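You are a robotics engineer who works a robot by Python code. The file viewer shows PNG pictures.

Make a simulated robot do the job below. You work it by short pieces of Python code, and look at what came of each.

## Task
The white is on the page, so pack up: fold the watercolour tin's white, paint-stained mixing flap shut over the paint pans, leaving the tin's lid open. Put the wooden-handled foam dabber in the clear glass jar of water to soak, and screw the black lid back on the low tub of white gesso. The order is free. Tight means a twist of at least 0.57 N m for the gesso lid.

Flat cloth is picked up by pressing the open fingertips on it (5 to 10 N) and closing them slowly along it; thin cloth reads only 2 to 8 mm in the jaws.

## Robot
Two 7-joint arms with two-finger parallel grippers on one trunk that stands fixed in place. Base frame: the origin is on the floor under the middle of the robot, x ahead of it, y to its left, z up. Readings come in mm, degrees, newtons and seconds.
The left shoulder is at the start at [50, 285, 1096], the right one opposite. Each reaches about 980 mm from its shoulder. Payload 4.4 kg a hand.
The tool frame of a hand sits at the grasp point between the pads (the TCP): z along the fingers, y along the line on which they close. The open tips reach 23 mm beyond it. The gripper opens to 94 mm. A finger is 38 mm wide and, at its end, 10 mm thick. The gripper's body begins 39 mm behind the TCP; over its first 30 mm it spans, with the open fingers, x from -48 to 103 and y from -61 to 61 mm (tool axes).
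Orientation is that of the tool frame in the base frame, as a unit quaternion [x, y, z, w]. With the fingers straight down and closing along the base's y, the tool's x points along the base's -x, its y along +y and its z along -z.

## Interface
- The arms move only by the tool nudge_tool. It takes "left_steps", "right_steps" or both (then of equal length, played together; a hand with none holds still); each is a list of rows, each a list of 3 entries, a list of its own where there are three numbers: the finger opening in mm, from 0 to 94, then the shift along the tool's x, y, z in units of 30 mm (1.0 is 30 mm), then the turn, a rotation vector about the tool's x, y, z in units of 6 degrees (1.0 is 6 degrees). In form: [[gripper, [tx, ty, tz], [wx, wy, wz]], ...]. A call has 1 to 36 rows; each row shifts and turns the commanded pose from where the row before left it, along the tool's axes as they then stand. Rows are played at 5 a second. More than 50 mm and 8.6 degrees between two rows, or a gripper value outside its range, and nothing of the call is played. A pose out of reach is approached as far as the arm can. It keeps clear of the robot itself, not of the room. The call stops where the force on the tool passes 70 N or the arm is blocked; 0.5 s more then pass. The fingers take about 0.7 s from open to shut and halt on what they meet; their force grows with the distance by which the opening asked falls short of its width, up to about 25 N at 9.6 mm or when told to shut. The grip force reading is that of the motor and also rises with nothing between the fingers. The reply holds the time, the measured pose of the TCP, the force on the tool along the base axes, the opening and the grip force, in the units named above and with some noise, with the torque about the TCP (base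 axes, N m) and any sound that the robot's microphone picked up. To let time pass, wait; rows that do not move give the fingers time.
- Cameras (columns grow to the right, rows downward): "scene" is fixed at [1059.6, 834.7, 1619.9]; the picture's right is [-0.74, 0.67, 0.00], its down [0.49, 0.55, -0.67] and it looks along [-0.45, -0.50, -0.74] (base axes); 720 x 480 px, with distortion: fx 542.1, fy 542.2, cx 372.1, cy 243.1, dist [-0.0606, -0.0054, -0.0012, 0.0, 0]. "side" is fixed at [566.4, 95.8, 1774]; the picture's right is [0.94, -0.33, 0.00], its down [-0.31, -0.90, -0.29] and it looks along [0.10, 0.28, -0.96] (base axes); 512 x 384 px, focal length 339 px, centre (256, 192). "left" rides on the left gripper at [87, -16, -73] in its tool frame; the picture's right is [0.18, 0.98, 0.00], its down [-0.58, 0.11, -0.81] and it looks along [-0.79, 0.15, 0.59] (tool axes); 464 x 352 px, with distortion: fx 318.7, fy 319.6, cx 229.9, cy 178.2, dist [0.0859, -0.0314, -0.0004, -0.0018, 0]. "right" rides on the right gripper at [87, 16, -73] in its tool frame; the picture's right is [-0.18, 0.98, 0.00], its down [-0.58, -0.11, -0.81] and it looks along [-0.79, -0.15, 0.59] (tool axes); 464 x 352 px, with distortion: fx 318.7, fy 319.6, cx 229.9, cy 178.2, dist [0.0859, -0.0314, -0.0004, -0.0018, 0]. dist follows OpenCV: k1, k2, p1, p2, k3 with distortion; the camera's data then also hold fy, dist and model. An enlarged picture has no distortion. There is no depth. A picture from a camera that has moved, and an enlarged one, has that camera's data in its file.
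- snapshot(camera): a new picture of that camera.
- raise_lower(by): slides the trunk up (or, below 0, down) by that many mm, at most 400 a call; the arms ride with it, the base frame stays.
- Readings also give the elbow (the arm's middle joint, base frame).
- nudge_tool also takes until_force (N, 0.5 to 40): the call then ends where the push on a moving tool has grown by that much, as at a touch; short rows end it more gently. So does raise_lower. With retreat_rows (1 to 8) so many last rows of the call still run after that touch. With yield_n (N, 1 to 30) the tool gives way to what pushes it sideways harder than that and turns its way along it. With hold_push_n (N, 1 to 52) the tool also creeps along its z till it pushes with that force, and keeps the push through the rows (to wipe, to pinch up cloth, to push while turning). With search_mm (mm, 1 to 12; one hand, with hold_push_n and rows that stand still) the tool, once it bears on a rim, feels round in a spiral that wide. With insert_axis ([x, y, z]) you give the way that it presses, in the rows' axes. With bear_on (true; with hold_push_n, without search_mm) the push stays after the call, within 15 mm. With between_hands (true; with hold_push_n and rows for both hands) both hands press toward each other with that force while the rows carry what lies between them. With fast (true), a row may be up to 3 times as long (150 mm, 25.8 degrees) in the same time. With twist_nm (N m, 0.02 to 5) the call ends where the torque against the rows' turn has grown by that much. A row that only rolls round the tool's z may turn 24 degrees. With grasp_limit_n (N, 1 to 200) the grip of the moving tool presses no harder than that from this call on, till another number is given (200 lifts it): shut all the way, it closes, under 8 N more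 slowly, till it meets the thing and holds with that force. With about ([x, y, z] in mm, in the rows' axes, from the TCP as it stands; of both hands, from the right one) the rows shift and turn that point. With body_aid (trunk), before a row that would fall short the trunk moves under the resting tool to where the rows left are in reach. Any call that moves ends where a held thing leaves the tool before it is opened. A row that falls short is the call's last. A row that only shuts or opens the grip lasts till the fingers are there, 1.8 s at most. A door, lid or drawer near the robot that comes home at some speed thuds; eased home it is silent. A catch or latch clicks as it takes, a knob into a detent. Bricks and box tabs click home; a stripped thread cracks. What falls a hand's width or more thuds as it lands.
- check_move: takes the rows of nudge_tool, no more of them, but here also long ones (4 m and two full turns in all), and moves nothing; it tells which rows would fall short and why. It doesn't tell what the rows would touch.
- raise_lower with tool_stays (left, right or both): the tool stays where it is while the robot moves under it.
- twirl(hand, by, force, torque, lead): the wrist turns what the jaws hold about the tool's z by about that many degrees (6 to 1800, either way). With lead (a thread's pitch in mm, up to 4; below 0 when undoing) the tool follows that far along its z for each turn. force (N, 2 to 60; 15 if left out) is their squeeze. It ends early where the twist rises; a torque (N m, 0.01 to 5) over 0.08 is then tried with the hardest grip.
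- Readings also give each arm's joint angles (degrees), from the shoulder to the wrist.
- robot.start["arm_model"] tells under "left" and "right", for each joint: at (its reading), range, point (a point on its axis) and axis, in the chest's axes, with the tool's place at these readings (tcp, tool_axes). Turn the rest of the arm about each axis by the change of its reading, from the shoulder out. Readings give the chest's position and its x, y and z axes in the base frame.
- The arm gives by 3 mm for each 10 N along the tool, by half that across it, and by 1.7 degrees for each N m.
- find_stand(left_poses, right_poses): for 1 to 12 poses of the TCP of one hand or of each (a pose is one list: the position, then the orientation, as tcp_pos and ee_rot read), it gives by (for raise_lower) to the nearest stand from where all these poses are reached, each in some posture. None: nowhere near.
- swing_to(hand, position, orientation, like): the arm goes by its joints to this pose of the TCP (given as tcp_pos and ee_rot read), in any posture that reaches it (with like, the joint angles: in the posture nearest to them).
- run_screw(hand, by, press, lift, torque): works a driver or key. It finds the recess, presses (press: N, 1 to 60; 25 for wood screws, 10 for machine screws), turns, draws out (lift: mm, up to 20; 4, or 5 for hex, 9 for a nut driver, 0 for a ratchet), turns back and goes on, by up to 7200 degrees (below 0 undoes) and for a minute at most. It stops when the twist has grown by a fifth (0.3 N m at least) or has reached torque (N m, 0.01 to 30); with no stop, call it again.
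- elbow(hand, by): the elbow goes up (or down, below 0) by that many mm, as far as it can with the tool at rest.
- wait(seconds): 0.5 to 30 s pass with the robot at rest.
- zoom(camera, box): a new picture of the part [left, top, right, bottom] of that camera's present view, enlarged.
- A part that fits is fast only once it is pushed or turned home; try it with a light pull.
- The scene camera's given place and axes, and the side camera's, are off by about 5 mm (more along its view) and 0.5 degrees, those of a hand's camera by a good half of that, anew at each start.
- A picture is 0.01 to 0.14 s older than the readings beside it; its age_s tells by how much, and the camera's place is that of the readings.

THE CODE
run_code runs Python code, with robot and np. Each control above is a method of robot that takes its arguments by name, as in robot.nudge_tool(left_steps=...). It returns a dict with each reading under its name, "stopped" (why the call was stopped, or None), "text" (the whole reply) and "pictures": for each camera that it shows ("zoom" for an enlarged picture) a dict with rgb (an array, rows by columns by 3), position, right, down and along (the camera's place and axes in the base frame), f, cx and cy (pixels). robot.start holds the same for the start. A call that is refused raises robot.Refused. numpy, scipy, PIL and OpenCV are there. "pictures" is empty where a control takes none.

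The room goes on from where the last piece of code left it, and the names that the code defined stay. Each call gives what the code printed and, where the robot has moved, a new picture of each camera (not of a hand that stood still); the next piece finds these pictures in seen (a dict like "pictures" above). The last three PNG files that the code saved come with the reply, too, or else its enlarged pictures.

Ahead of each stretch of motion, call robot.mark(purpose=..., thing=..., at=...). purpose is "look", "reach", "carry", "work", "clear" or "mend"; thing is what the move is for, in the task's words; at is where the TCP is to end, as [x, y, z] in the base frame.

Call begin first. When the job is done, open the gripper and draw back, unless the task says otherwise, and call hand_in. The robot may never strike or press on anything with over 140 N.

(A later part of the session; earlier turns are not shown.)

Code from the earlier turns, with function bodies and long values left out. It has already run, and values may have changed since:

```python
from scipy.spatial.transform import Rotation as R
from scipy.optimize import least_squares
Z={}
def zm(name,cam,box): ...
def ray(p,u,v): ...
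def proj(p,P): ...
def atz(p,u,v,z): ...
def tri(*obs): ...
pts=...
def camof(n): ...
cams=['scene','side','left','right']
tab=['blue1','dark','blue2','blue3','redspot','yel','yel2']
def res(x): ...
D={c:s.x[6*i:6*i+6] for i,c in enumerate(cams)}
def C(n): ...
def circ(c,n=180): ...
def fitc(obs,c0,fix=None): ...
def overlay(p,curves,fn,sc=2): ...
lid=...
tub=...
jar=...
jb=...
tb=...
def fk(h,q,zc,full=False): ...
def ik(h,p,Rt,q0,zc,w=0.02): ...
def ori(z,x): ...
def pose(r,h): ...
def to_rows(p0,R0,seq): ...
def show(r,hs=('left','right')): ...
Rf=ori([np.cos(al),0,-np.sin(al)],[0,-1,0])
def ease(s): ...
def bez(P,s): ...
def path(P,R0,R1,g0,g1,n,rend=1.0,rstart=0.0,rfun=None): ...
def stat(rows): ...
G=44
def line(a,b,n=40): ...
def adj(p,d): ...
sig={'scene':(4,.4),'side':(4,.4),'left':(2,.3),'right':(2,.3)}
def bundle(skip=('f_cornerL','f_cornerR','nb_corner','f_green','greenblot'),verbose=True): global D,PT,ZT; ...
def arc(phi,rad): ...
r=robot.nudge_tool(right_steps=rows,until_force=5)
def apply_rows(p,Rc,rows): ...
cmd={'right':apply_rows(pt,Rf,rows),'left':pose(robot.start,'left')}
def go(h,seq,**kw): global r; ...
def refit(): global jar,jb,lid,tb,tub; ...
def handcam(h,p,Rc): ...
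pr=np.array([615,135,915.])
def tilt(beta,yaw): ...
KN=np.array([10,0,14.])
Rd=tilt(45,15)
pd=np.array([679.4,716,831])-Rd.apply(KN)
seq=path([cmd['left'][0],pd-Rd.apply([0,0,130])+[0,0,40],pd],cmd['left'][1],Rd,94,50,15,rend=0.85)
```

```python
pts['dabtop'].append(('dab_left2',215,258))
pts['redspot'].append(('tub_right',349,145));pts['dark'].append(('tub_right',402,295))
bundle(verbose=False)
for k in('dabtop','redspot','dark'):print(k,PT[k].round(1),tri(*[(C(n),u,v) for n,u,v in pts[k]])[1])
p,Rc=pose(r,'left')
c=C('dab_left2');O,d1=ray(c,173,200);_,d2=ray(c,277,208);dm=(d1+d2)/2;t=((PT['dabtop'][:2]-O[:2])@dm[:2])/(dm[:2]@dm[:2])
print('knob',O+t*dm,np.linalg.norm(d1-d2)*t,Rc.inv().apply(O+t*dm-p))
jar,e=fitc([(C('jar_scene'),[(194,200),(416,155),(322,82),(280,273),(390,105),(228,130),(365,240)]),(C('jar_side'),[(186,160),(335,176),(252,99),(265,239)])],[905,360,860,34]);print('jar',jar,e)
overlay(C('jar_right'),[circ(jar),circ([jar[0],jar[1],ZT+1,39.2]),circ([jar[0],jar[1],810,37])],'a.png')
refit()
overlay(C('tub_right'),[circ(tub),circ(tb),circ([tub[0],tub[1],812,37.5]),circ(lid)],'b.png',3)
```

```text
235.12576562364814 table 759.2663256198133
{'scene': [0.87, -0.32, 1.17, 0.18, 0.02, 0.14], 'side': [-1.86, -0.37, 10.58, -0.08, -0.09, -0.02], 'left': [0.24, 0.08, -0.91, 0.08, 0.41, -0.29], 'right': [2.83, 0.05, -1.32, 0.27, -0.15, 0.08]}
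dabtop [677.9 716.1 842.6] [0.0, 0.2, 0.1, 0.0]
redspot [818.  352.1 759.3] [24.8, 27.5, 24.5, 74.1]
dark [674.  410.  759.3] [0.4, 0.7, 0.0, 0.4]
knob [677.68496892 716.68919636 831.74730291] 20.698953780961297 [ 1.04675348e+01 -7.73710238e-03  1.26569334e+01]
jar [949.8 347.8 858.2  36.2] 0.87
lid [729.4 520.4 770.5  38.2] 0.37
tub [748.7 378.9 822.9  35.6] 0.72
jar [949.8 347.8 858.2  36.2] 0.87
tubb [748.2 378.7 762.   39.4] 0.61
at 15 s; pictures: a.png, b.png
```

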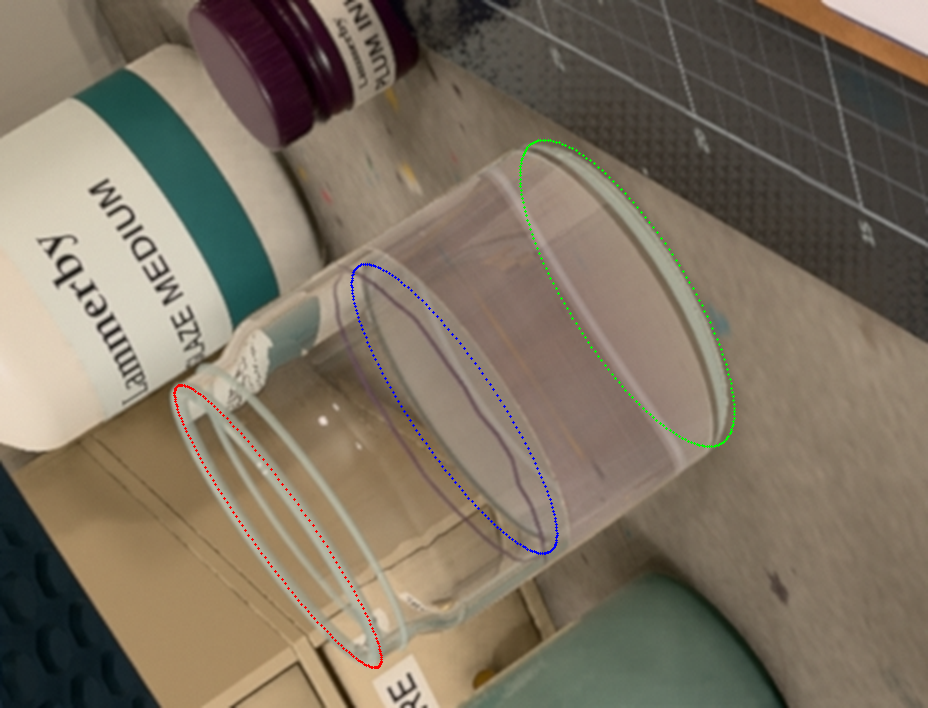

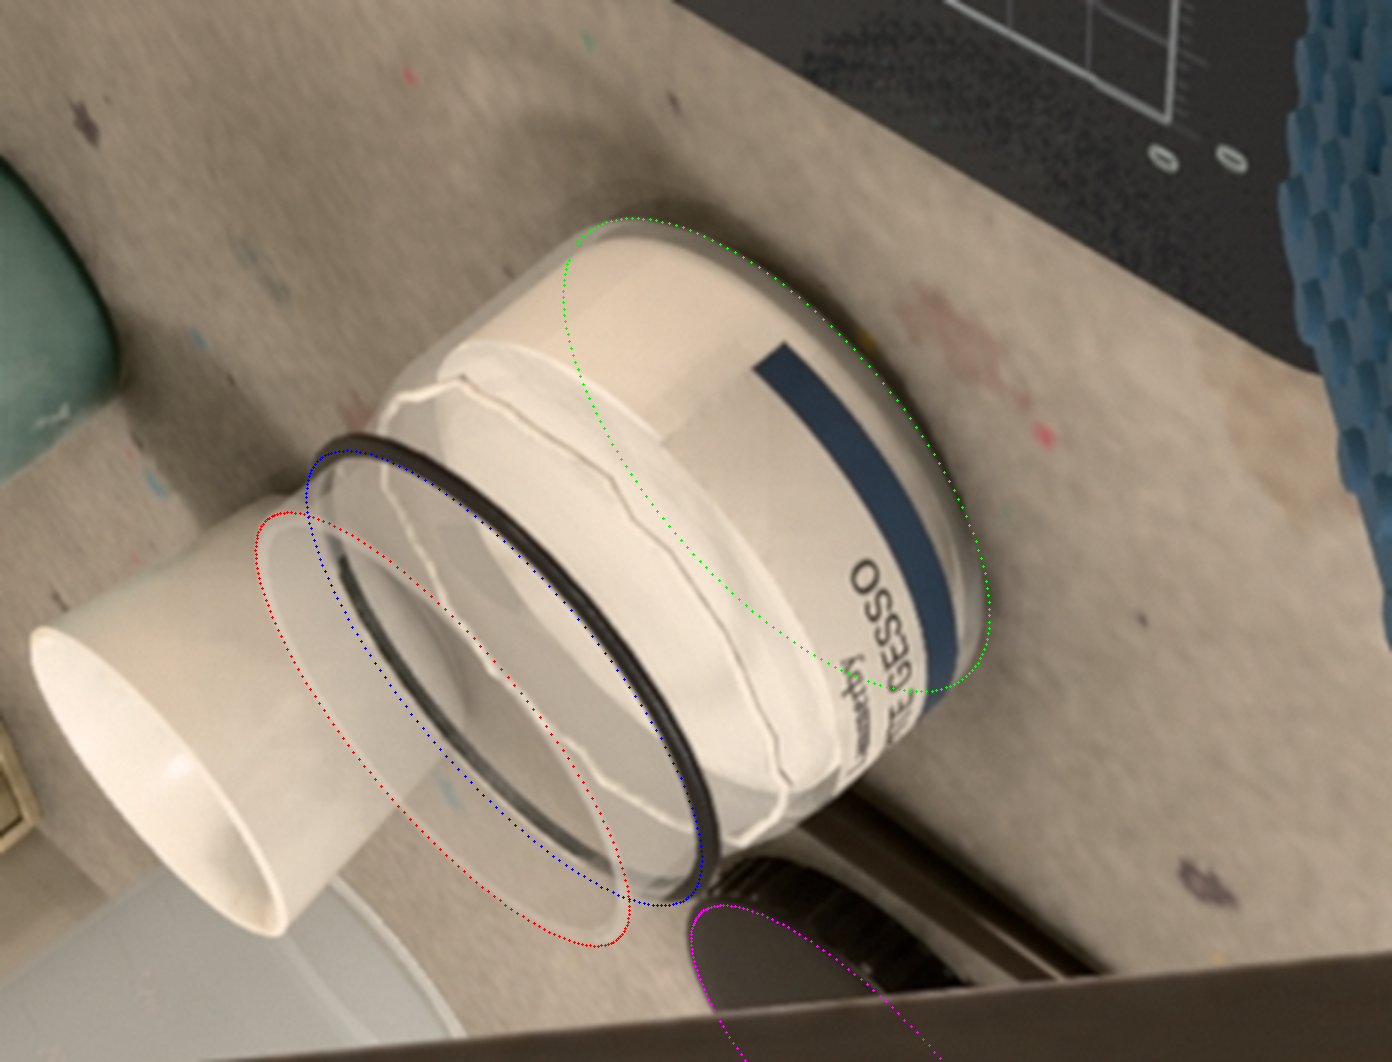

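```python
pts['redspot'][-1]=('tub_right',136,25);pts['red2']=[('tub_right',348,145),('tub_side',246,372)];tab.append('red2')
pts['dark2']=[('tub_right',28,40),('jar_right',389,293),('jar_side',104,128)];tab.append('dark2')
bundle(verbose=False)
for k in('dabtop','redspot','dark','red2','dark2'):print(k,PT[k].round(1),tri(*[(C(n),u,v) for n,u,v in pts[k]])[1])
refit()
robot.mark(purpose='reach',thing='wooden-handled foam dabber',at=pd.tolist())
r=robot.nudge_tool(left_steps=[[0,[0,0,0],[0,0,0]]],grasp_limit_n=12);show(r,['left'])
```

```text
15.410101509903448 table 759.5125805031214
{'scene': [0.4, -0.61, 0.48, 0.18, 0.03, 0.18], 'side': [-1.67, -0.38, 9.8, -0.09, -0.08, 0.02], 'left': [-0.03, 0.18, -1.04, 0.04, 0.39, -0.24], 'right': [2.26, -0.72, -1.3, 0.12, -0.09, 0.04]}
dabtop [678.4 716.  842.8] [0.1, 0.2, 0.2, 0.0]
redspot [818.7 351.4 759.5] [0.6, 0.6, 0.4, 0.4]
dark [674.  409.9 759.5] [0.5, 0.5, 0.0, 0.2]
red2 [703.  340.6 759.5] [0.0, 0.0]
dark2 [920.5 424.3 759.5] [0.1, 0.1, 0.1]
lid [729.9 520.2 770.7  38.2] 0.36
tub [749.1 378.6 823.1  35.6] 0.72
jar [950.2 347.3 858.6  36.2] 0.87
tubb [748.5 378.3 762.   39.4] 0.64
t 17.7 stopped None chest [-0.5, -0.1, 1095.5]
left {'tcp_pos': [676.0, 716.4, 848.4], 'ee_rot': [-0.12, 0.916, 0.05, 0.379], 'wrist_force': [0.0, -0.4, -0.5], 'mean force': [-0.08, 0.18, 0.0], 'torque': [-0.02, 0.0, 0.0], 'opening': 19.3, 'finger_force': 12.6, 'joint angles': [75.4, 74.5, -89.8, 77.1, 66.7, -34.1, 31.7], 'elbow': [178.0, 685.5, 1063.0]}
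["left joints allow a turn about the tool's z of: [210.0, -140.0]"]
at 18 s; pictures: scene, left, side
```

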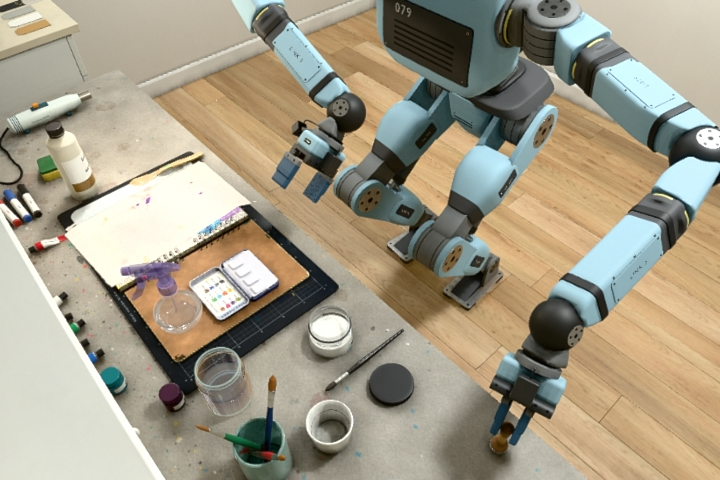

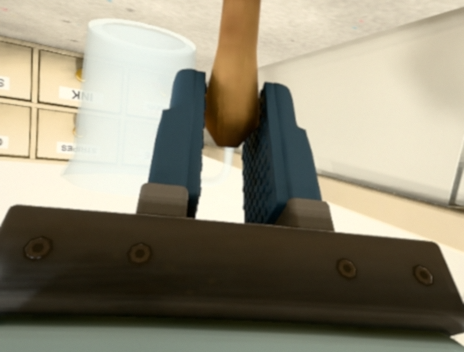

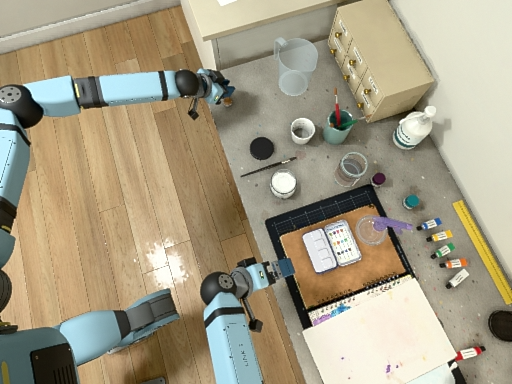

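```python
KN=np.array([10.5,0,12.7]);Rj=tilt(45,3)
pj=np.array([950.2,347.3,944])-Rj.apply(KN)
seq=path([cmd['left'][0],cmd['left'][0]+[0,0,150],[680,370,1000],[915,347,1010],pj],Rd,Rj,0,0,18,rstart=0.1,rend=0.9)
print([s[1].round().tolist() for s in seq])
print('brush clearance',min(np.linalg.norm(s[1][:2]-[908,455]) for s in seq))
ck=robot.check_move(left_steps=to_rows(*cmd['left'],seq))['text'];print(ck)
if 'every row' in ck:
    robot.mark(purpose='carry',thing='wooden-handled foam dabber',at=pj.tolist())
    go('left',seq)
    zm('dj_scene','scene',[150,270,330,430]);zm('dj_right','right',[85,35,255,185])
```

```text
[[677.0, 714.0, 861.0], [677.0, 709.0, 880.0], [678.0, 696.0, 901.0], [680.0, 675.0, 922.0], [685.0, 646.0, 940.0], [692.0, 613.0, 956.0], [703.0, 577.0, 968.0], [717.0, 539.0, 978.0], [735.0, 502.0, 985.0], [758.0, 466.0, 991.0], [783.0, 434.0, 993.0], [812.0, 406.0, 994.0], [842.0, 384.0, 993.0], [871.0, 367.0, 990.0], [899.0, 356.0, 985.0], [922.0, 350.0, 978.0], [939.0, 348.0, 969.0], [949.0, 347.0, 960.0]]
brush clearance 95.31608996468364
every row is in reach
18 rows; max step 42.3 mm 1.0 deg
t 21.8 stopped None chest [0.2, -0.0, 1095.4]
left {'tcp_pos': [949.0, 350.1, 962.6], 'ee_rot': [-0.025, 0.924, 0.009, 0.383], 'wrist_force': [-0.9, 0.7, -0.1], 'torque': [0.01, 0.06, -0.04], 'opening': 19.3, 'finger_force': 12.2, 'joint angles': [86.2, 22.8, -82.7, 38.4, 66.2, -48.6, 24.7], 'elbow': [440.2, 427.8, 1072.9]}
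["left joints allow a turn about the tool's z of: [200.0, -150.0]"]
err [0.4 2.9 2.2] [-0.14 -0.03  0.04]
at 22 s; pictures: scene, left, side, 049_zoom.png, 050_zoom.png
```

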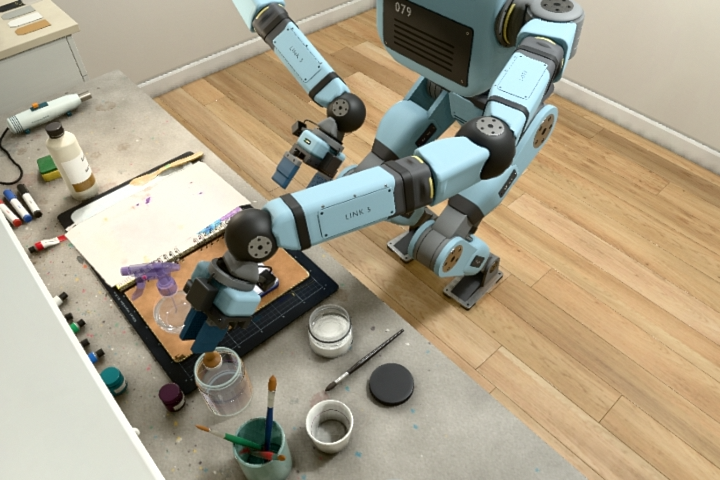

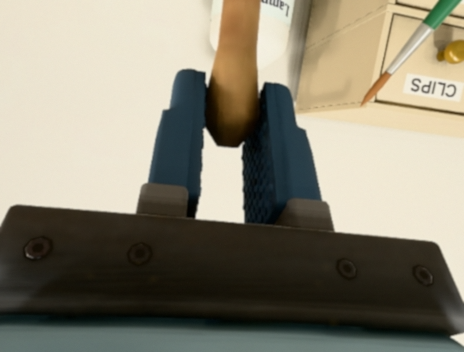

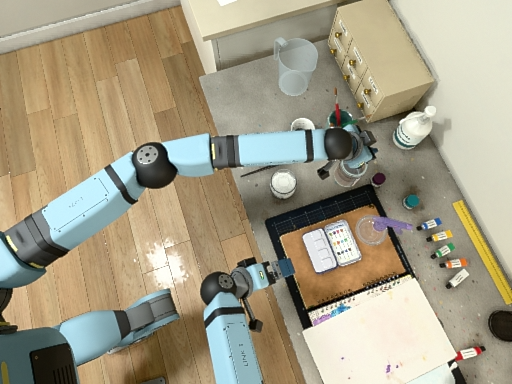

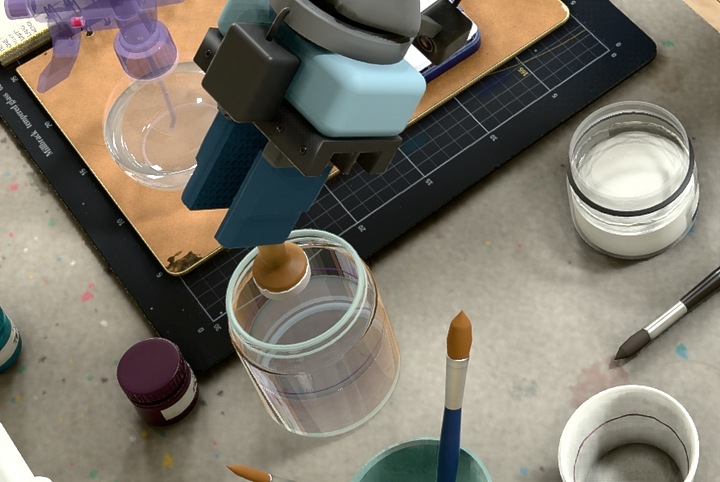

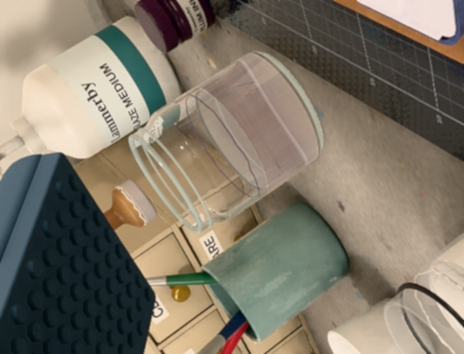

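```python
print('foam',tri((C('dj_scene'),281,272),(C('dj_right'),135,202)))
robot.mark(purpose='carry',thing='wooden-handled foam dabber',at=[float(pj[0]),float(pj[1]),874.0])
base=np.array([948.3,347.0,0])
seq=[(0,base+[0,0,z],Rj) for z in (948,932,916,902,892)]
go('left',seq)
zm('dj_scene','scene',[170,310,290,430]);zm('dj_right','right',[85,35,255,185])
```

```text
foam (array([954.1, 348.4, 879.7]), [1.0, 1.0])
5 rows; max step 16.0 mm 0.0 deg
t 23.3 stopped None chest [-0.4, -0.5, 1093.3]
left {'tcp_pos': [948.2, 346.8, 891.5], 'ee_rot': [-0.025, 0.924, 0.009, 0.383], 'wrist_force': [-0.5, 0.2, -0.1], 'torque': [-0.01, 0.01, -0.01], 'opening': 19.3, 'finger_force': 12.2, 'joint angles': [82.2, 22.0, -85.1, 36.8, 65.9, -43.1, 26.3], 'elbow': [444.5, 424.2, 1042.4]}
["left joints allow a turn about the tool's z of: [200.0, -150.0]"]
err [-0.1 -0.2 -0.5] [-0.14 -0.03  0.04]
at 23 s; pictures: scene, left, side, 053_zoom.png, 054_zoom.png
```

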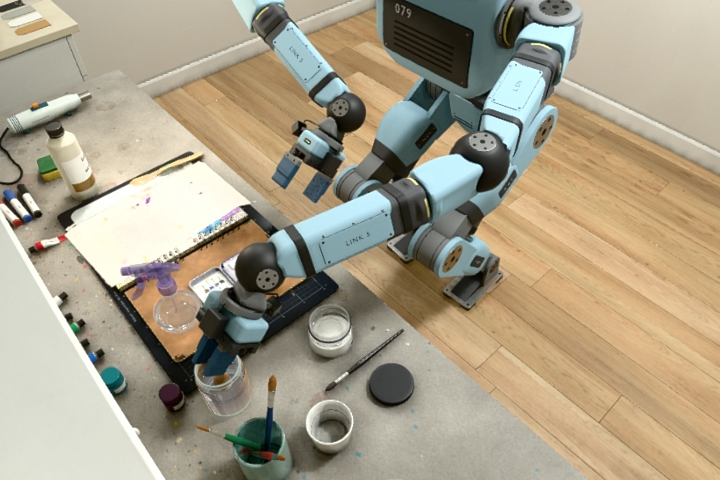

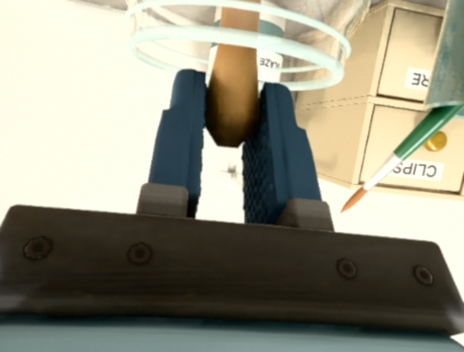

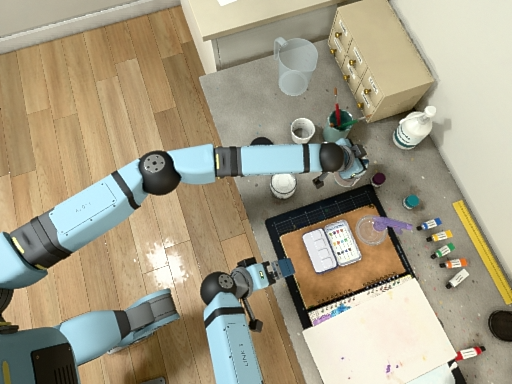

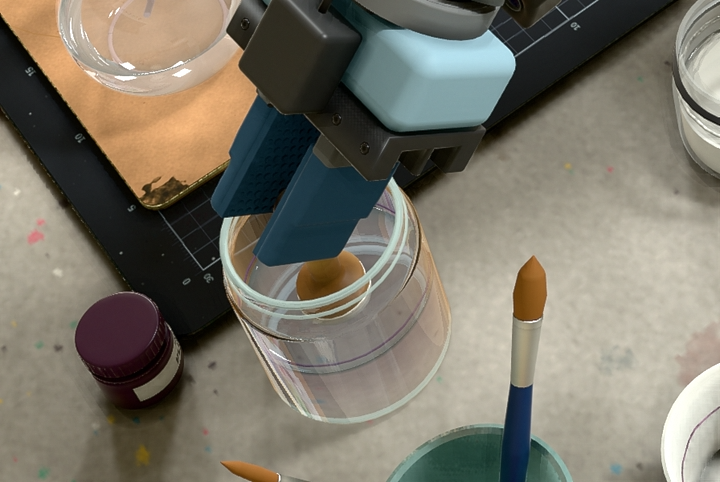

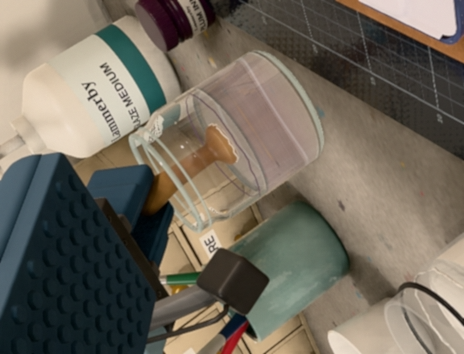

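```python
zm('dj_left','left',[110,0,370,150])
overlay(C('dj_left'),[circ(jar),circ([jar[0],jar[1],jar[2],33])],'a.png',3)
```

```text
at 23 s; pictures: a.png
```

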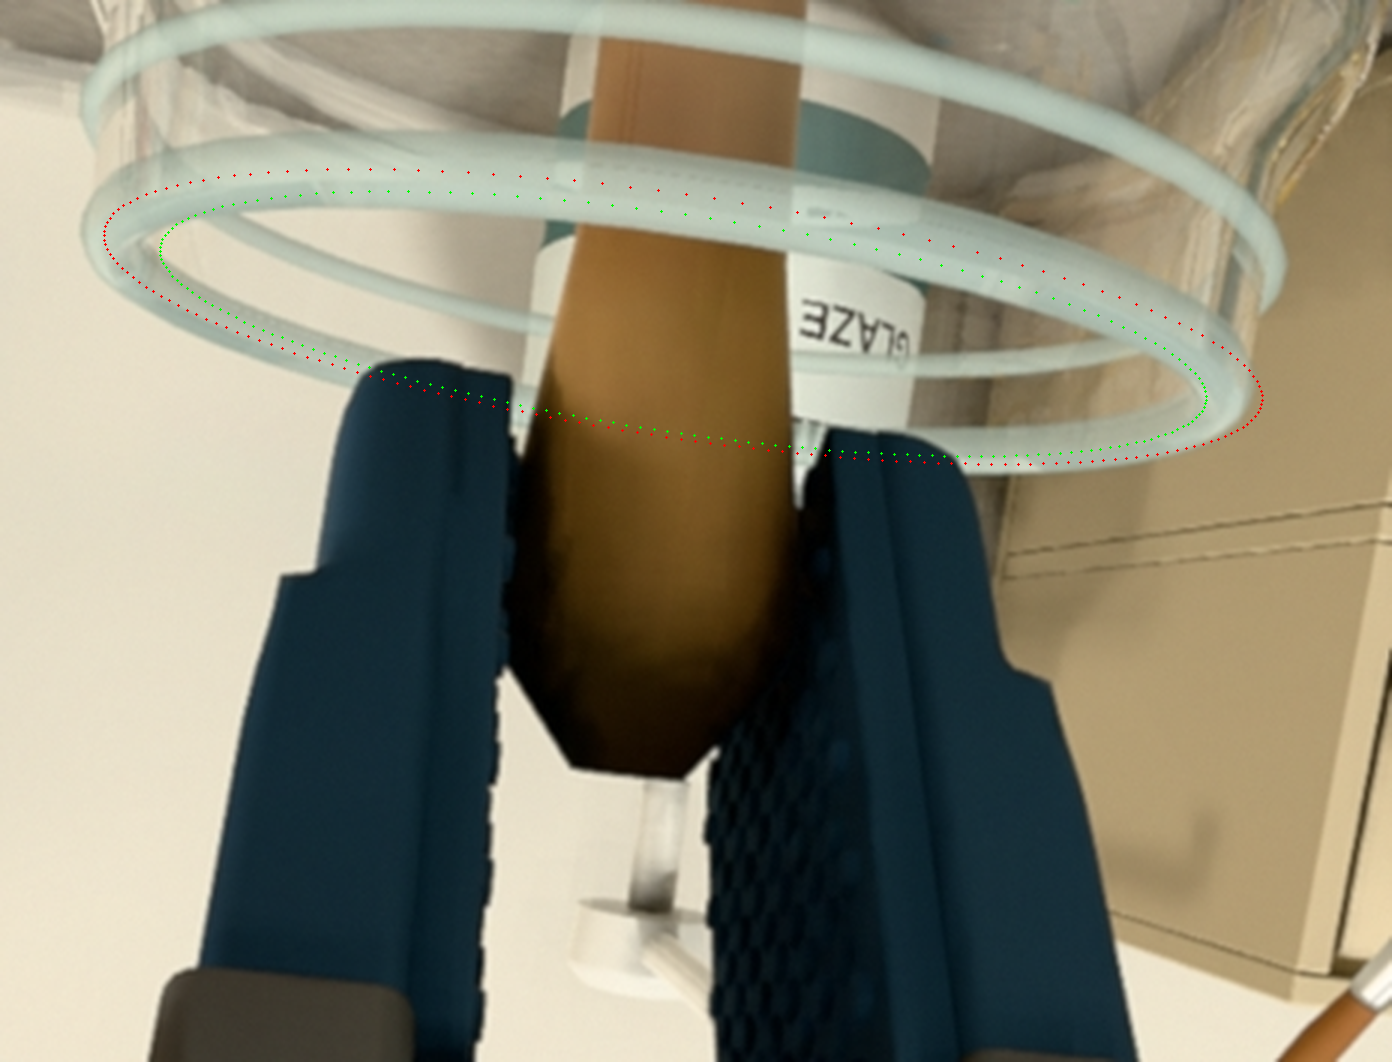

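```python
base=np.array([947.6,346.4,0])
robot.mark(purpose='carry',thing='wooden-handled foam dabber',at=[947.6,346.4,874.0])
go('left',[(0,base+[0,0,z],Rj) for z in (884,878,874)],until_force=3)
if not r['stopped']:
    robot.mark(purpose='clear',thing='wooden-handled foam dabber',at=[947.6,346.4,874.0])
    go('left',[(27,*cmd['left']),(27,*cmd['left'])])
zm('dj_scene','scene',[170,310,290,430]);zm('dj_right','right',[85,35,255,185])
```

```text
3 rows; max step 8.1 mm 0.0 deg
t 24.4 stopped None chest [-0.4, -0.4, 1093.4]
left {'tcp_pos': [947.9, 346.7, 874.8], 'ee_rot': [-0.025, 0.923, 0.01, 0.383], 'wrist_force': [-0.2, -0.7, 0.0], 'torque': [-0.01, 0.01, -0.01], 'opening': 19.3, 'finger_force': 11.8, 'joint angles': [80.9, 21.7, -85.0, 36.3, 65.2, -42.0, 26.6], 'elbow': [445.1, 425.3, 1034.7]}
["left joints allow a turn about the tool's z of: [200.0, -150.0]"]
err [0.3 0.3 0.8] [-0.04 -0.07  0.09]
2 rows; max step 0.0 mm 0.0 deg
t 25.2 stopped None chest [-0.4, -0.5, 1093.3]
left {'tcp_pos': [947.8, 346.8, 874.8], 'ee_rot': [-0.025, 0.923, 0.01, 0.383], 'wrist_force': [0.0, 0.9, -0.4], 'mean force': [0.1, 0.12, 0.32], 'torque': [0.02, -0.02, 0.02], 'opening': 26.4, 'finger_force': 0.1, 'joint angles': [80.9, 21.7, -85.0, 36.3, 65.2, -42.0, 26.6], 'elbow': [445.1, 425.3, 1034.7]}
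["left joints allow a turn about the tool's z of: [200.0, -150.0]"]
err [0.2 0.4 0.8] [-0.04 -0.07  0.09]
at 26 s; pictures: scene, left, side, 059_zoom.png, 060_zoom.png
```

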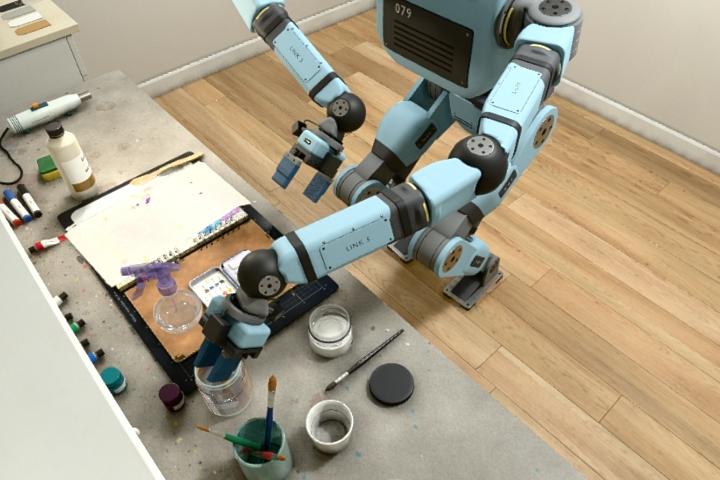

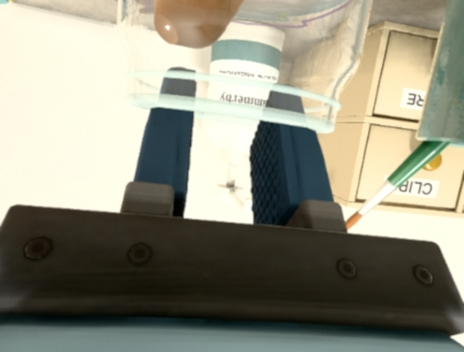

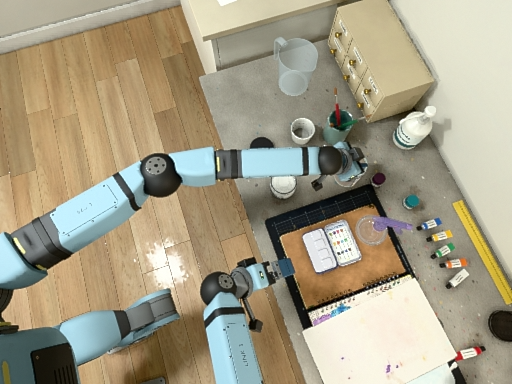

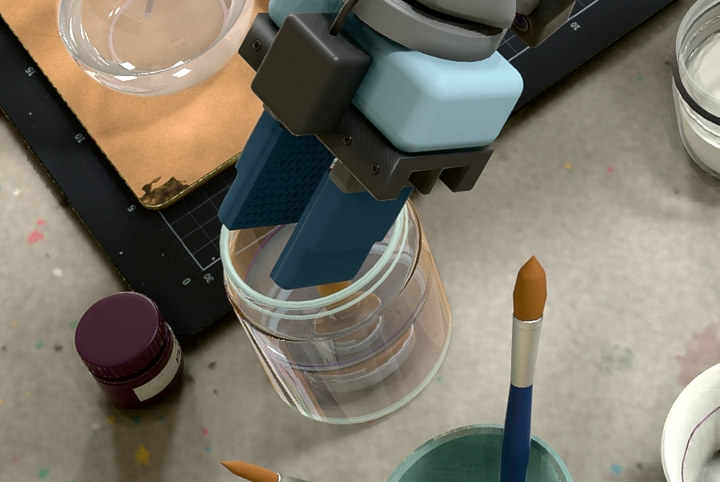

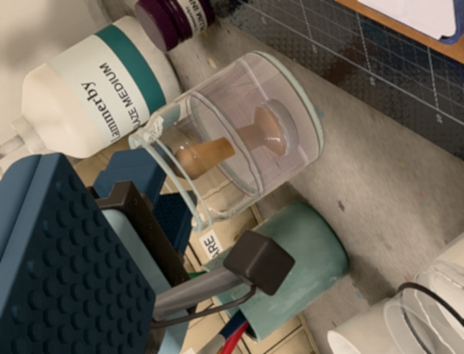

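```python
def down(psi): return ori([0,0,-1],[np.cos(np.radians(psi)),np.sin(np.radians(psi)),0])
q=r['left_joint angles']
for P,psi in (([800,400,930],220),([730,520,784],270),([730,520,784],300),([749,378,840],300),([749,378,840],320),([749,378,840],330)):
    q,e=ik('left',np.array(P,float),down(psi),q,1094);print(P,psi,q.round(),round(e,1),fk('left',q,1094,True)[2][3].round())
def box(x,y,z,n=4): return np.array([[a,b,c] for a in np.linspace(*x,n) for b in np.linspace(*y,n) for c in np.linspace(*z,n)])
def handpts(g): return np.vstack([box((-19,19),(g/2,g/2+14),(-39,23)),box((-19,19),(-g/2-14,-g/2),(-39,23)),box((-48,35),(-52,52),(-130,-39),5),box((68,106),(-34,2),(-100,-58))])
OB={'jar':(950,346.5,40,859),'tub':(749,378.5,40,824),'cup':(866,520,38,815),'mug':(971,491,39,856),'blue':(910,457,10,928),'spray':(938,160,50,930),'brush':None}
def clear(seq):
    o={}
    for k,v in OB.items():
        if v is None: continue
        m=1e9
        for g,p,Rc in seq:
            P=p+Rc.apply(handpts(g));dr=np.hypot(P[:,0]-v[0],P[:,1]-v[1])-v[2];dz=P[:,2]-v[3]
            m=min(m,np.where((dr>0)&(dz>0),np.hypot(dr,dz),np.maximum(dr,dz)).min())
        o[k]=round(m)
    return o
Rl=down(300);pl=np.array([729.9,520.2,822])
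p1=cmd['left'][0]+[-4,0,42]
s1=[(27,cmd['left'][0]+[0,0,10],Rj),(27,cmd['left'][0]+[-1,0,26],Rj),(27,p1,Rj)]
s2=path([p1,p1+[-25,0,70],[740,340,970],[730,520,960],pl],Rj,Rl,27,94,20,rend=0.92)
print(clear(s1),clear(s2));stat(to_rows(*cmd['left'],s1+s2))
print(robot.check_move(left_steps=to_rows(*cmd['left'],s1+s2))['text'])
```

```text
[800, 400, 930] 220 [ 87.  33. -84.  51.  85. -92.  57.] 0.0 [ 412.  498. 1079.]
[730, 520, 784] 270 [ 75.  47. -85.  59.  84. -80. 102.] 0.0 [ 340.  579. 1018.]
[730, 520, 784] 300 [ 75.  47. -84.  59.  84. -80. 132.] 0.0 [ 340.  579. 1016.]
[749, 378, 840] 300 [ 79.  39. -84.  66.  83. -86. 146.] 0.0 [ 382.  536. 1033.]
[749, 378, 840] 320 [ 79.  39. -83.  66.  82. -86. 166.] 0.0 [ 382.  535. 1032.]
[749, 378, 840] 330 [ 64.  35. -54.  66.  62. -99. 172.] 0.0 [375. 510. 950.]
{'jar': -5, 'tub': 55, 'cup': 115, 'mug': 79, 'blue': 51, 'spray': 84} {'jar': 34, 'tub': 59, 'cup': 36, 'mug': 88, 'blue': 51, 'spray': 84}
23 rows; max step 26.4 mm 7.8 deg
every row is in reach
at 26 s; pictures: scene, side
```

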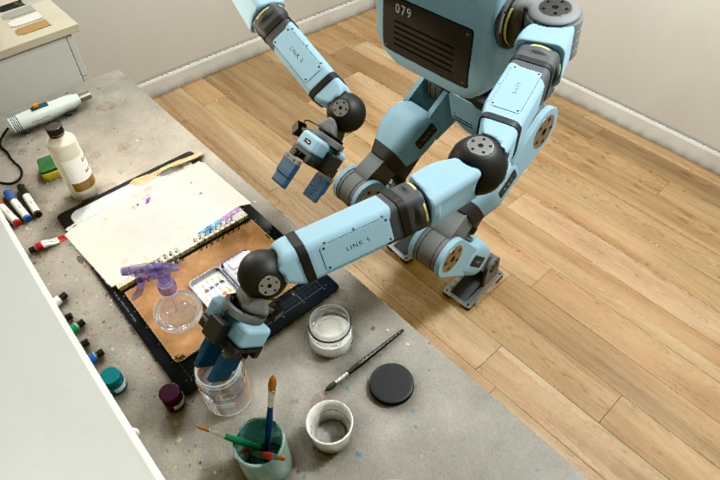

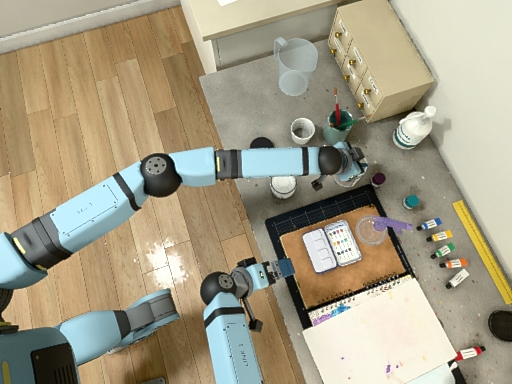

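```python
robot.mark(purpose='clear',thing='wooden-handled foam dabber',at=p1.tolist())
go('left',s1)
robot.mark(purpose='reach',thing='black gesso lid',at=pl.tolist())
go('left',s2)
zm('lid_left','left',[90,0,390,230])
overlay(C('lid_left'),[circ(lid),circ([lid[0],lid[1],ZT,39.3])],'a.png',3)
```

```text
3 rows; max step 16.3 mm 0.0 deg
t 26.9 stopped None chest [-0.4, -0.5, 1093.4]
left {'tcp_pos': [944.2, 348.2, 917.1], 'ee_rot': [-0.025, 0.923, 0.01, 0.383], 'wrist_force': [-0.1, -0.9, 0.0], 'torque': [-0.01, -0.03, -0.01], 'opening': 26.4, 'finger_force': 0.1, 'joint angles': [83.4, 23.7, -83.9, 40.3, 64.5, -45.9, 27.6], 'elbow': [439.4, 433.2, 1051.0]}
["left joints allow a turn about the tool's z of: [200.0, -150.0]"]
err [0.6 1.8 1.1] [-0.04 -0.07  0.09]
20 rows; max step 26.4 mm 7.8 deg
t 31.2 stopped None chest [-0.6, -0.4, 1093.7]
left {'tcp_pos': [730.6, 521.3, 822.9], 'ee_rot': [0.866, -0.5, -0.001, 0.0], 'wrist_force': [0.1, -0.2, 0.7], 'torque': [0.01, -0.02, 0.02], 'opening': 93.9, 'finger_force': 0.1, 'joint angles': [74.2, 47.9, -77.1, 60.6, 80.2, -85.9, 131.8], 'elbow': [336.6, 584.2, 1015.1]}
["left joints allow a turn about the tool's z of: [300.0, -40.0]"]
err [0.7 1.1 0.9] [ 0.06  0.1  -0.  ]
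at 31 s; pictures: scene, left, side, a.png
```

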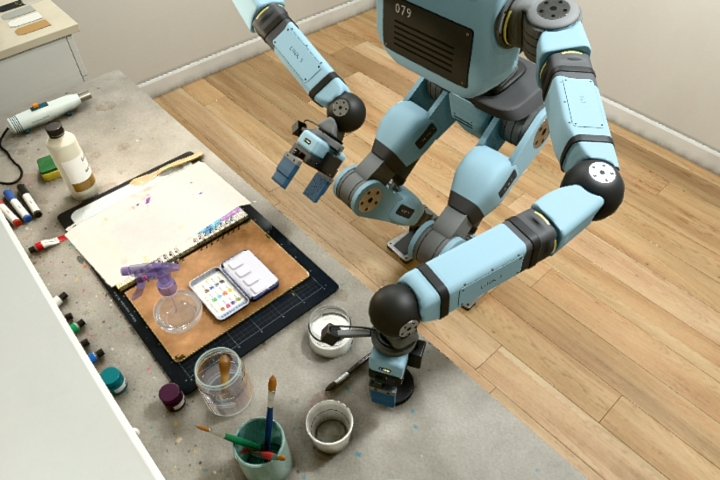

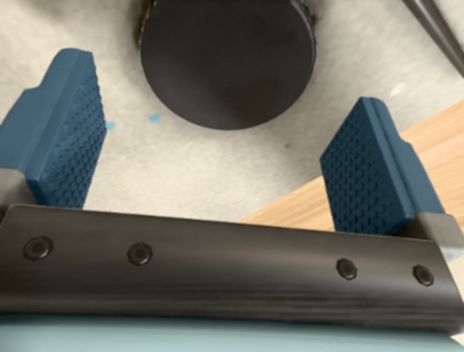

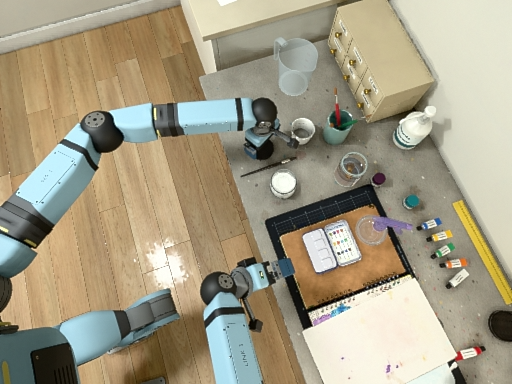

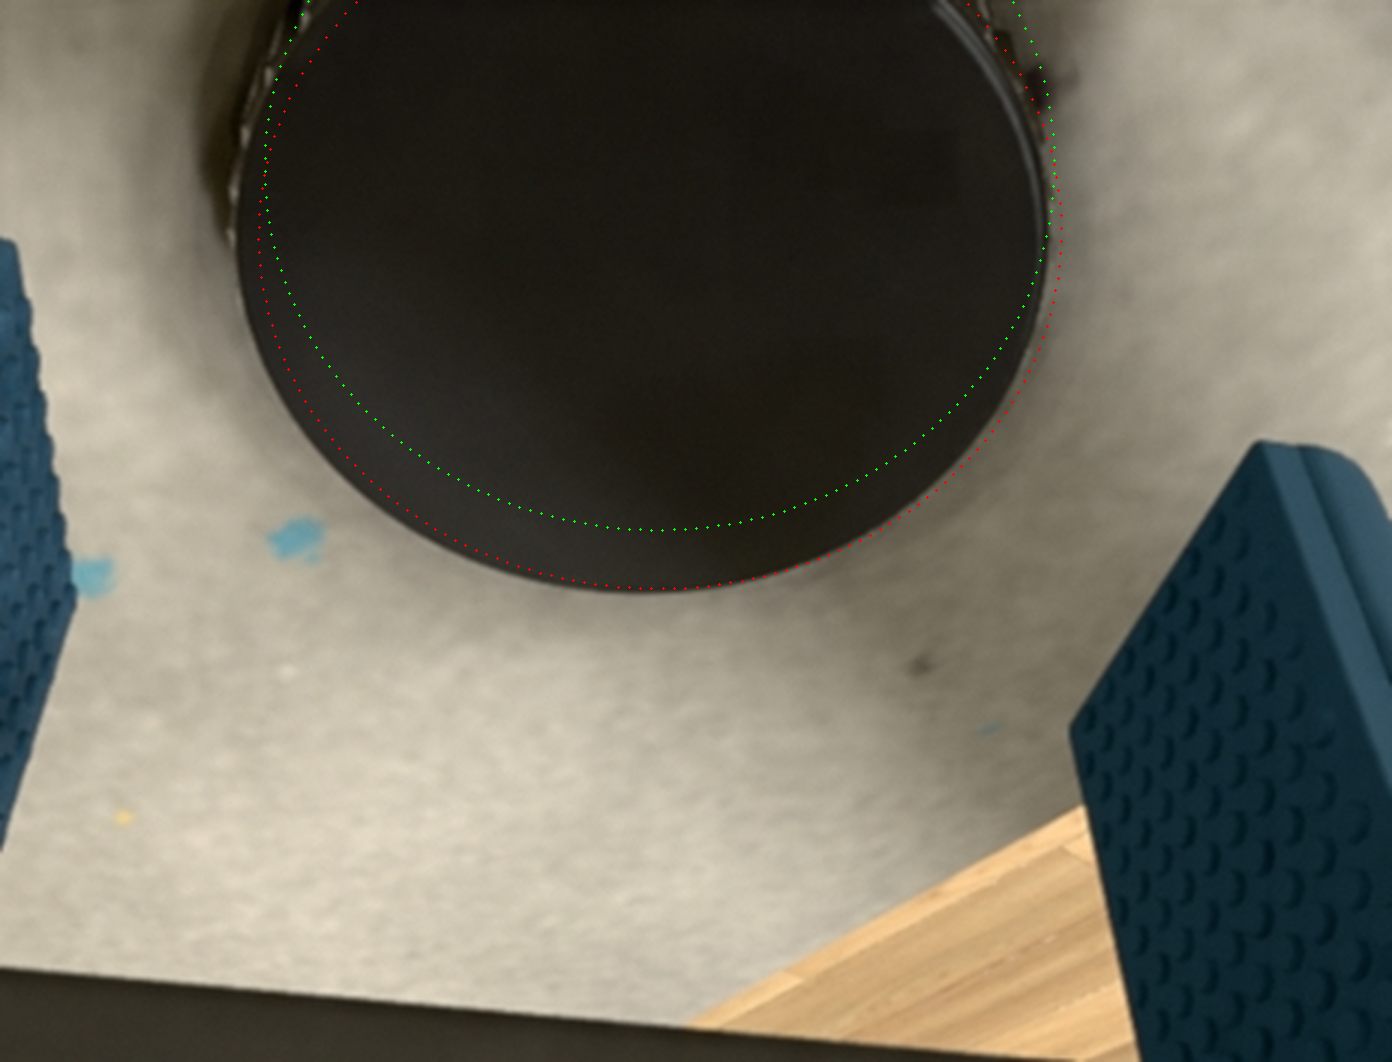

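```python
zm('fa_left','left',[50,25,170,145]);zm('fb_left','left',[300,70,420,190])
p,Rc=pose(r,'left')
cor=[p+Rc.apply([a,b,23]) for a in(19,-19) for b in (47,-47)]
overlay(C('fa_left'),[np.array(cor)],'a.png',2);overlay(C('fb_left'),[np.array(cor)],'b.png',2)
print(proj(C('fa_left'),cor),proj(C('fb_left'),cor))
```

```text
[[976.18556754 200.88710621]
 [201.37502302  70.00415429]
 [852.43942137 390.59478841]
 [234.01037312 308.39904039]] [[ 237.21789627   70.22023246]
 [-531.31692421  -59.60260833]
 [ 114.47405534  258.39134153]
 [-498.94591028  176.86135346]]
at 31 s; pictures: a.png, b.png
```

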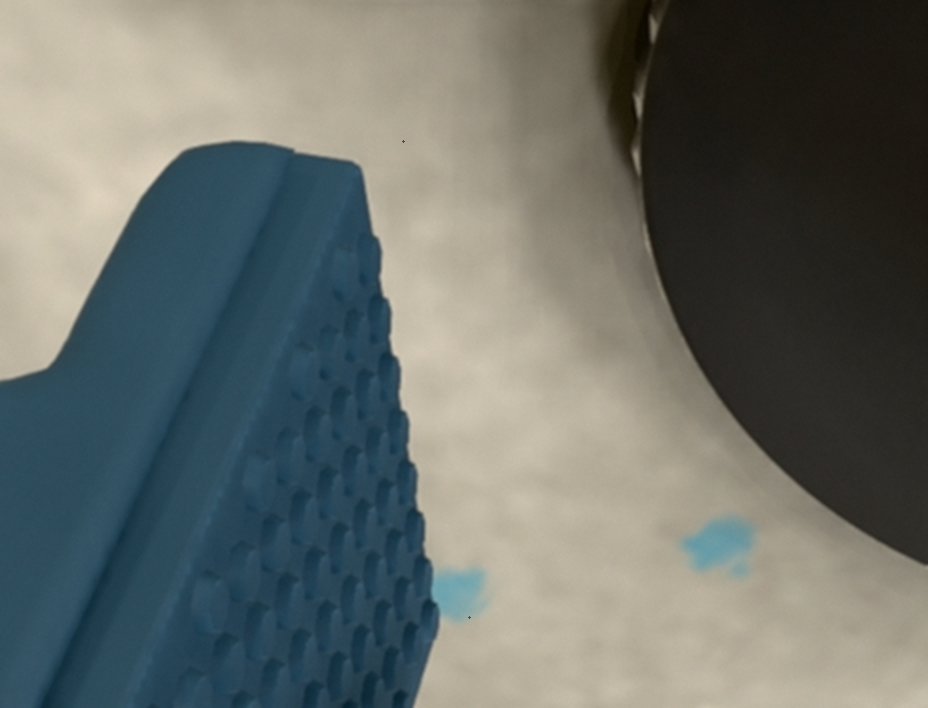

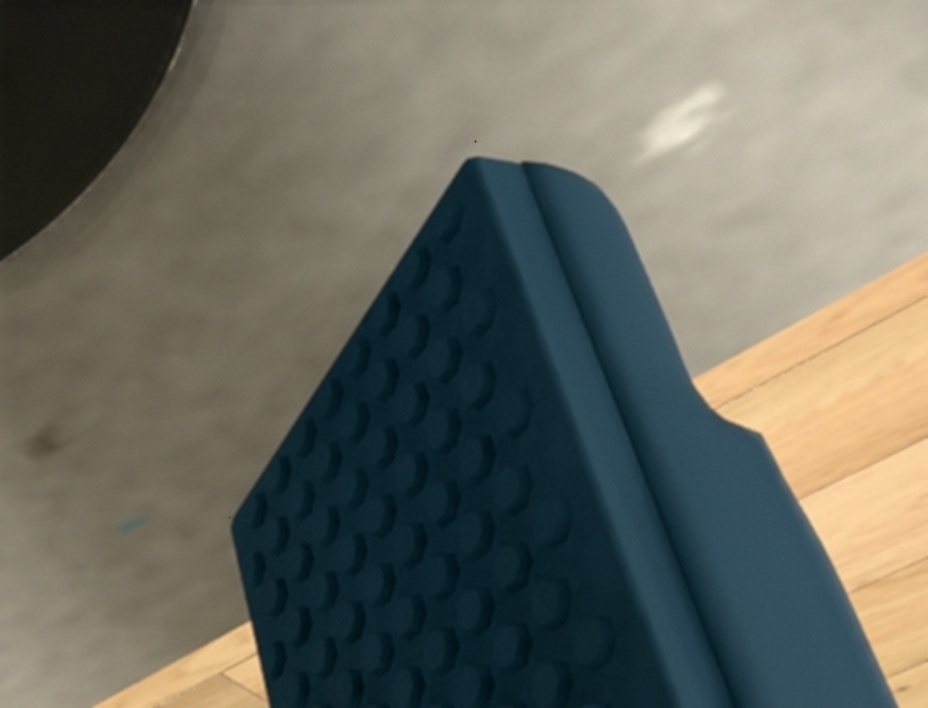

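```python
pts['blue2'].append(('lid_left',98.7,179))
pts['dot3']=[('lid_left',306.4,221.3),('tub_scene',636,300),('tub_side',82,117)];tab.append('dot3')
pts['white']=[('fb_left',342,60),('tub_scene',549,195),('tub_side',98,207)];tab.append('white')
p,Rc=pose(r,'left')
FING=[('fa_left',p,Rc,(1,-1),(180.5,80.5)),('fb_left',p,Rc,(1,1),(235,77)),('fb_left',p,Rc,(-1,1),(115,262))]
def bundle(skip=('f_cornerL','f_cornerR','nb_corner','f_green','greenblot'),verbose=True):
    global D,PT,ZT
    use=[k for k in pts if k not in skip]
    X0=np.array([tri(*[(Z[n],u,v) for n,u,v in pts[k]])[0] for k in use])
    def res(x):
        D={c:x[6*i:6*i+6] for i,c in enumerate(cams)};X=x[28:].reshape(-1,3);r=[];cc={}
        for c in cams: r+=list(D[c][:3]/sig[c][0])+list(D[c][3:]/sig[c][1])
        r+=list((x[25:28]-[18.5,47.8,22.5])/[.7,.8,.6])
        for n,p,Rc,sg,uv in FING:
            r+=list((proj(adj(Z[n],D[camof(n)]),p+Rc.apply(x[25:28]*[sg[0],sg[1],1]))[0]-uv)/2)
        for k,P in zip(use,X):
            for n,u,v in pts[k]:
                if n not in cc: cc[n]=adj(Z[n],D[camof(n)])
                c=cc[n];sg=max(1.5,0.4*c['f']/np.linalg.norm(P-c['position']))
                r+=list((proj(c,P)[0]-[u,v])/sg)
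            if k in tab: r.append((P[2]-x[24])/0.2)
        return np.array(r)
    s=least_squares(res,np.r_[np.zeros(24),759,18.5,47.8,22.5,X0.ravel()],loss='soft_l1')
    D={c:s.x[6*i:6*i+6] for i,c in enumerate(cams)};ZT=s.x[24]
    PT=dict(zip(use,s.x[28:].reshape(-1,3)))
    print(s.cost,'table',ZT,s.x[25:28]);print({c:d.round(2).tolist() for c,d in D.items()})
    if verbose:
        for k,P in PT.items():print(k,P.round(1),tri(*[(C(n),u,v) for n,u,v in pts[k]])[1])
bundle();refit()
lp=[(237/3,240/3),(1047/3,240/3),(640/3,594/3),(350/3,487/3),(945/3,483/3)]
for z in (770,771,772):print(fitc([(C('lid_left'),lp)],[730,520,z,38],{2:z}))
overlay(C('lid_left'),[circ(lid),circ([lid[0],lid[1],ZT,39.3])],'a.png',3)
```

```text
17.635952083950503 table 759.0849025437509 [18.52676621 47.81187236 22.47336631]
{'scene': [0.8, 0.29, -0.87, 0.2, 0.03, 0.23], 'side': [-1.91, -0.53, 9.23, -0.07, -0.07, 0.06], 'left': [1.2, -0.41, -0.6, -0.0, 0.32, -0.14], 'right': [2.63, -0.5, -1.36, 0.15, -0.11, 0.04]}
blue1 [791.1 473.  759.1] [0.1, 0.1, 0.1]
btip [825.3 453.9 765.7] [0.4, 0.5, 0.6]
bend [635.3 453.4 762.4] [0.1, 0.1]
dark [674.1 410.6 759.1] [0.7, 0.4, 0.4, 0.1]
blue2 [736.  579.  759.1] [0.2, 0.6, 0.0, 0.5]
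dabtop [678.9 717.2 842.3] [0.1, 0.2, 0.2, 0.2]
blue3 [662.5 782.4 759.1] [0.1, 0.2, 0.2]
pan_black [758.3 114.9 779.5] [0.6, 1.0, 0.5]
pan_sky [794.9 112.6 779.9] [0.3, 0.3, 0.6]
pan_sienna [794.3 202.3 779.2] [0.6, 0.2, 0.3, 0.3]
pan_verm [758.7 202.8 779.7] [0.5, 1.1, 1.1, 0.3]
umber [863.  131.5 772. ] [0.1, 0.4, 0.4]
black [827.8 130.8 772.7] [0.3, 0.7, 0.5]
redspot [819.  351.9 759.1] [0.6, 0.6, 0.4, 0.4]
yel [832.4 337.  759.1] [0.2, 0.2, 0.2, 0.3]
f_bluedot [735.7 199.5 781.1] [0.3, 0.3, 0.2]
f_reddot [701.9 132.8 781.3] [0.2, 0.2]
f_redstreak [696.3 211.4 778.8] [0.1, 0.5, 0.4]
f_cyan [694.3 119.8 779.3] [0.1, 0.1]
f_dark [721.9 152.9 781.4] [0.3, 0.3, 0.3]
f_notchL [733.1 214.2 779.5] [0.5, 0.5]
mat5 [677.  223.1 764.3] [0.1, 0.1]
yel2 [649.1 100.  759.1] [0.1, 0.1]
mat15 [677.  123.3 765.2] [0.2, 0.2]
f_dot2 [718.4 134.2 781.3] [0.3, 0.3]
red2 [703.1 341.2 759.1] [0.1, 0.1]
dark2 [921.  424.8 759.1] [0.1, 0.1, 0.2]
dot3 [659.9 544.2 759.1] [0.2, 0.1, 0.1]
white [649.5 478.8 759.1] [0.4, 0.4, 0.3]
lid [730.1 521.  770.1  38.2] 0.4
tub [749.3 379.2 822.7  35.7] 0.72
jar [950.6 347.7 858.2  36.2] 0.86
tubb [748.8 378.9 762.   39.5] 0.58
(array([729.5, 521.2, 770. ,  38.8]), np.float64(0.28))
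(array([729.9, 520.6, 771. ,  38.5]), np.float64(0.28))
(array([730.4, 520.1, 772. ,  38.2]), np.float64(0.28))
at 31 s; pictures: a.png
```

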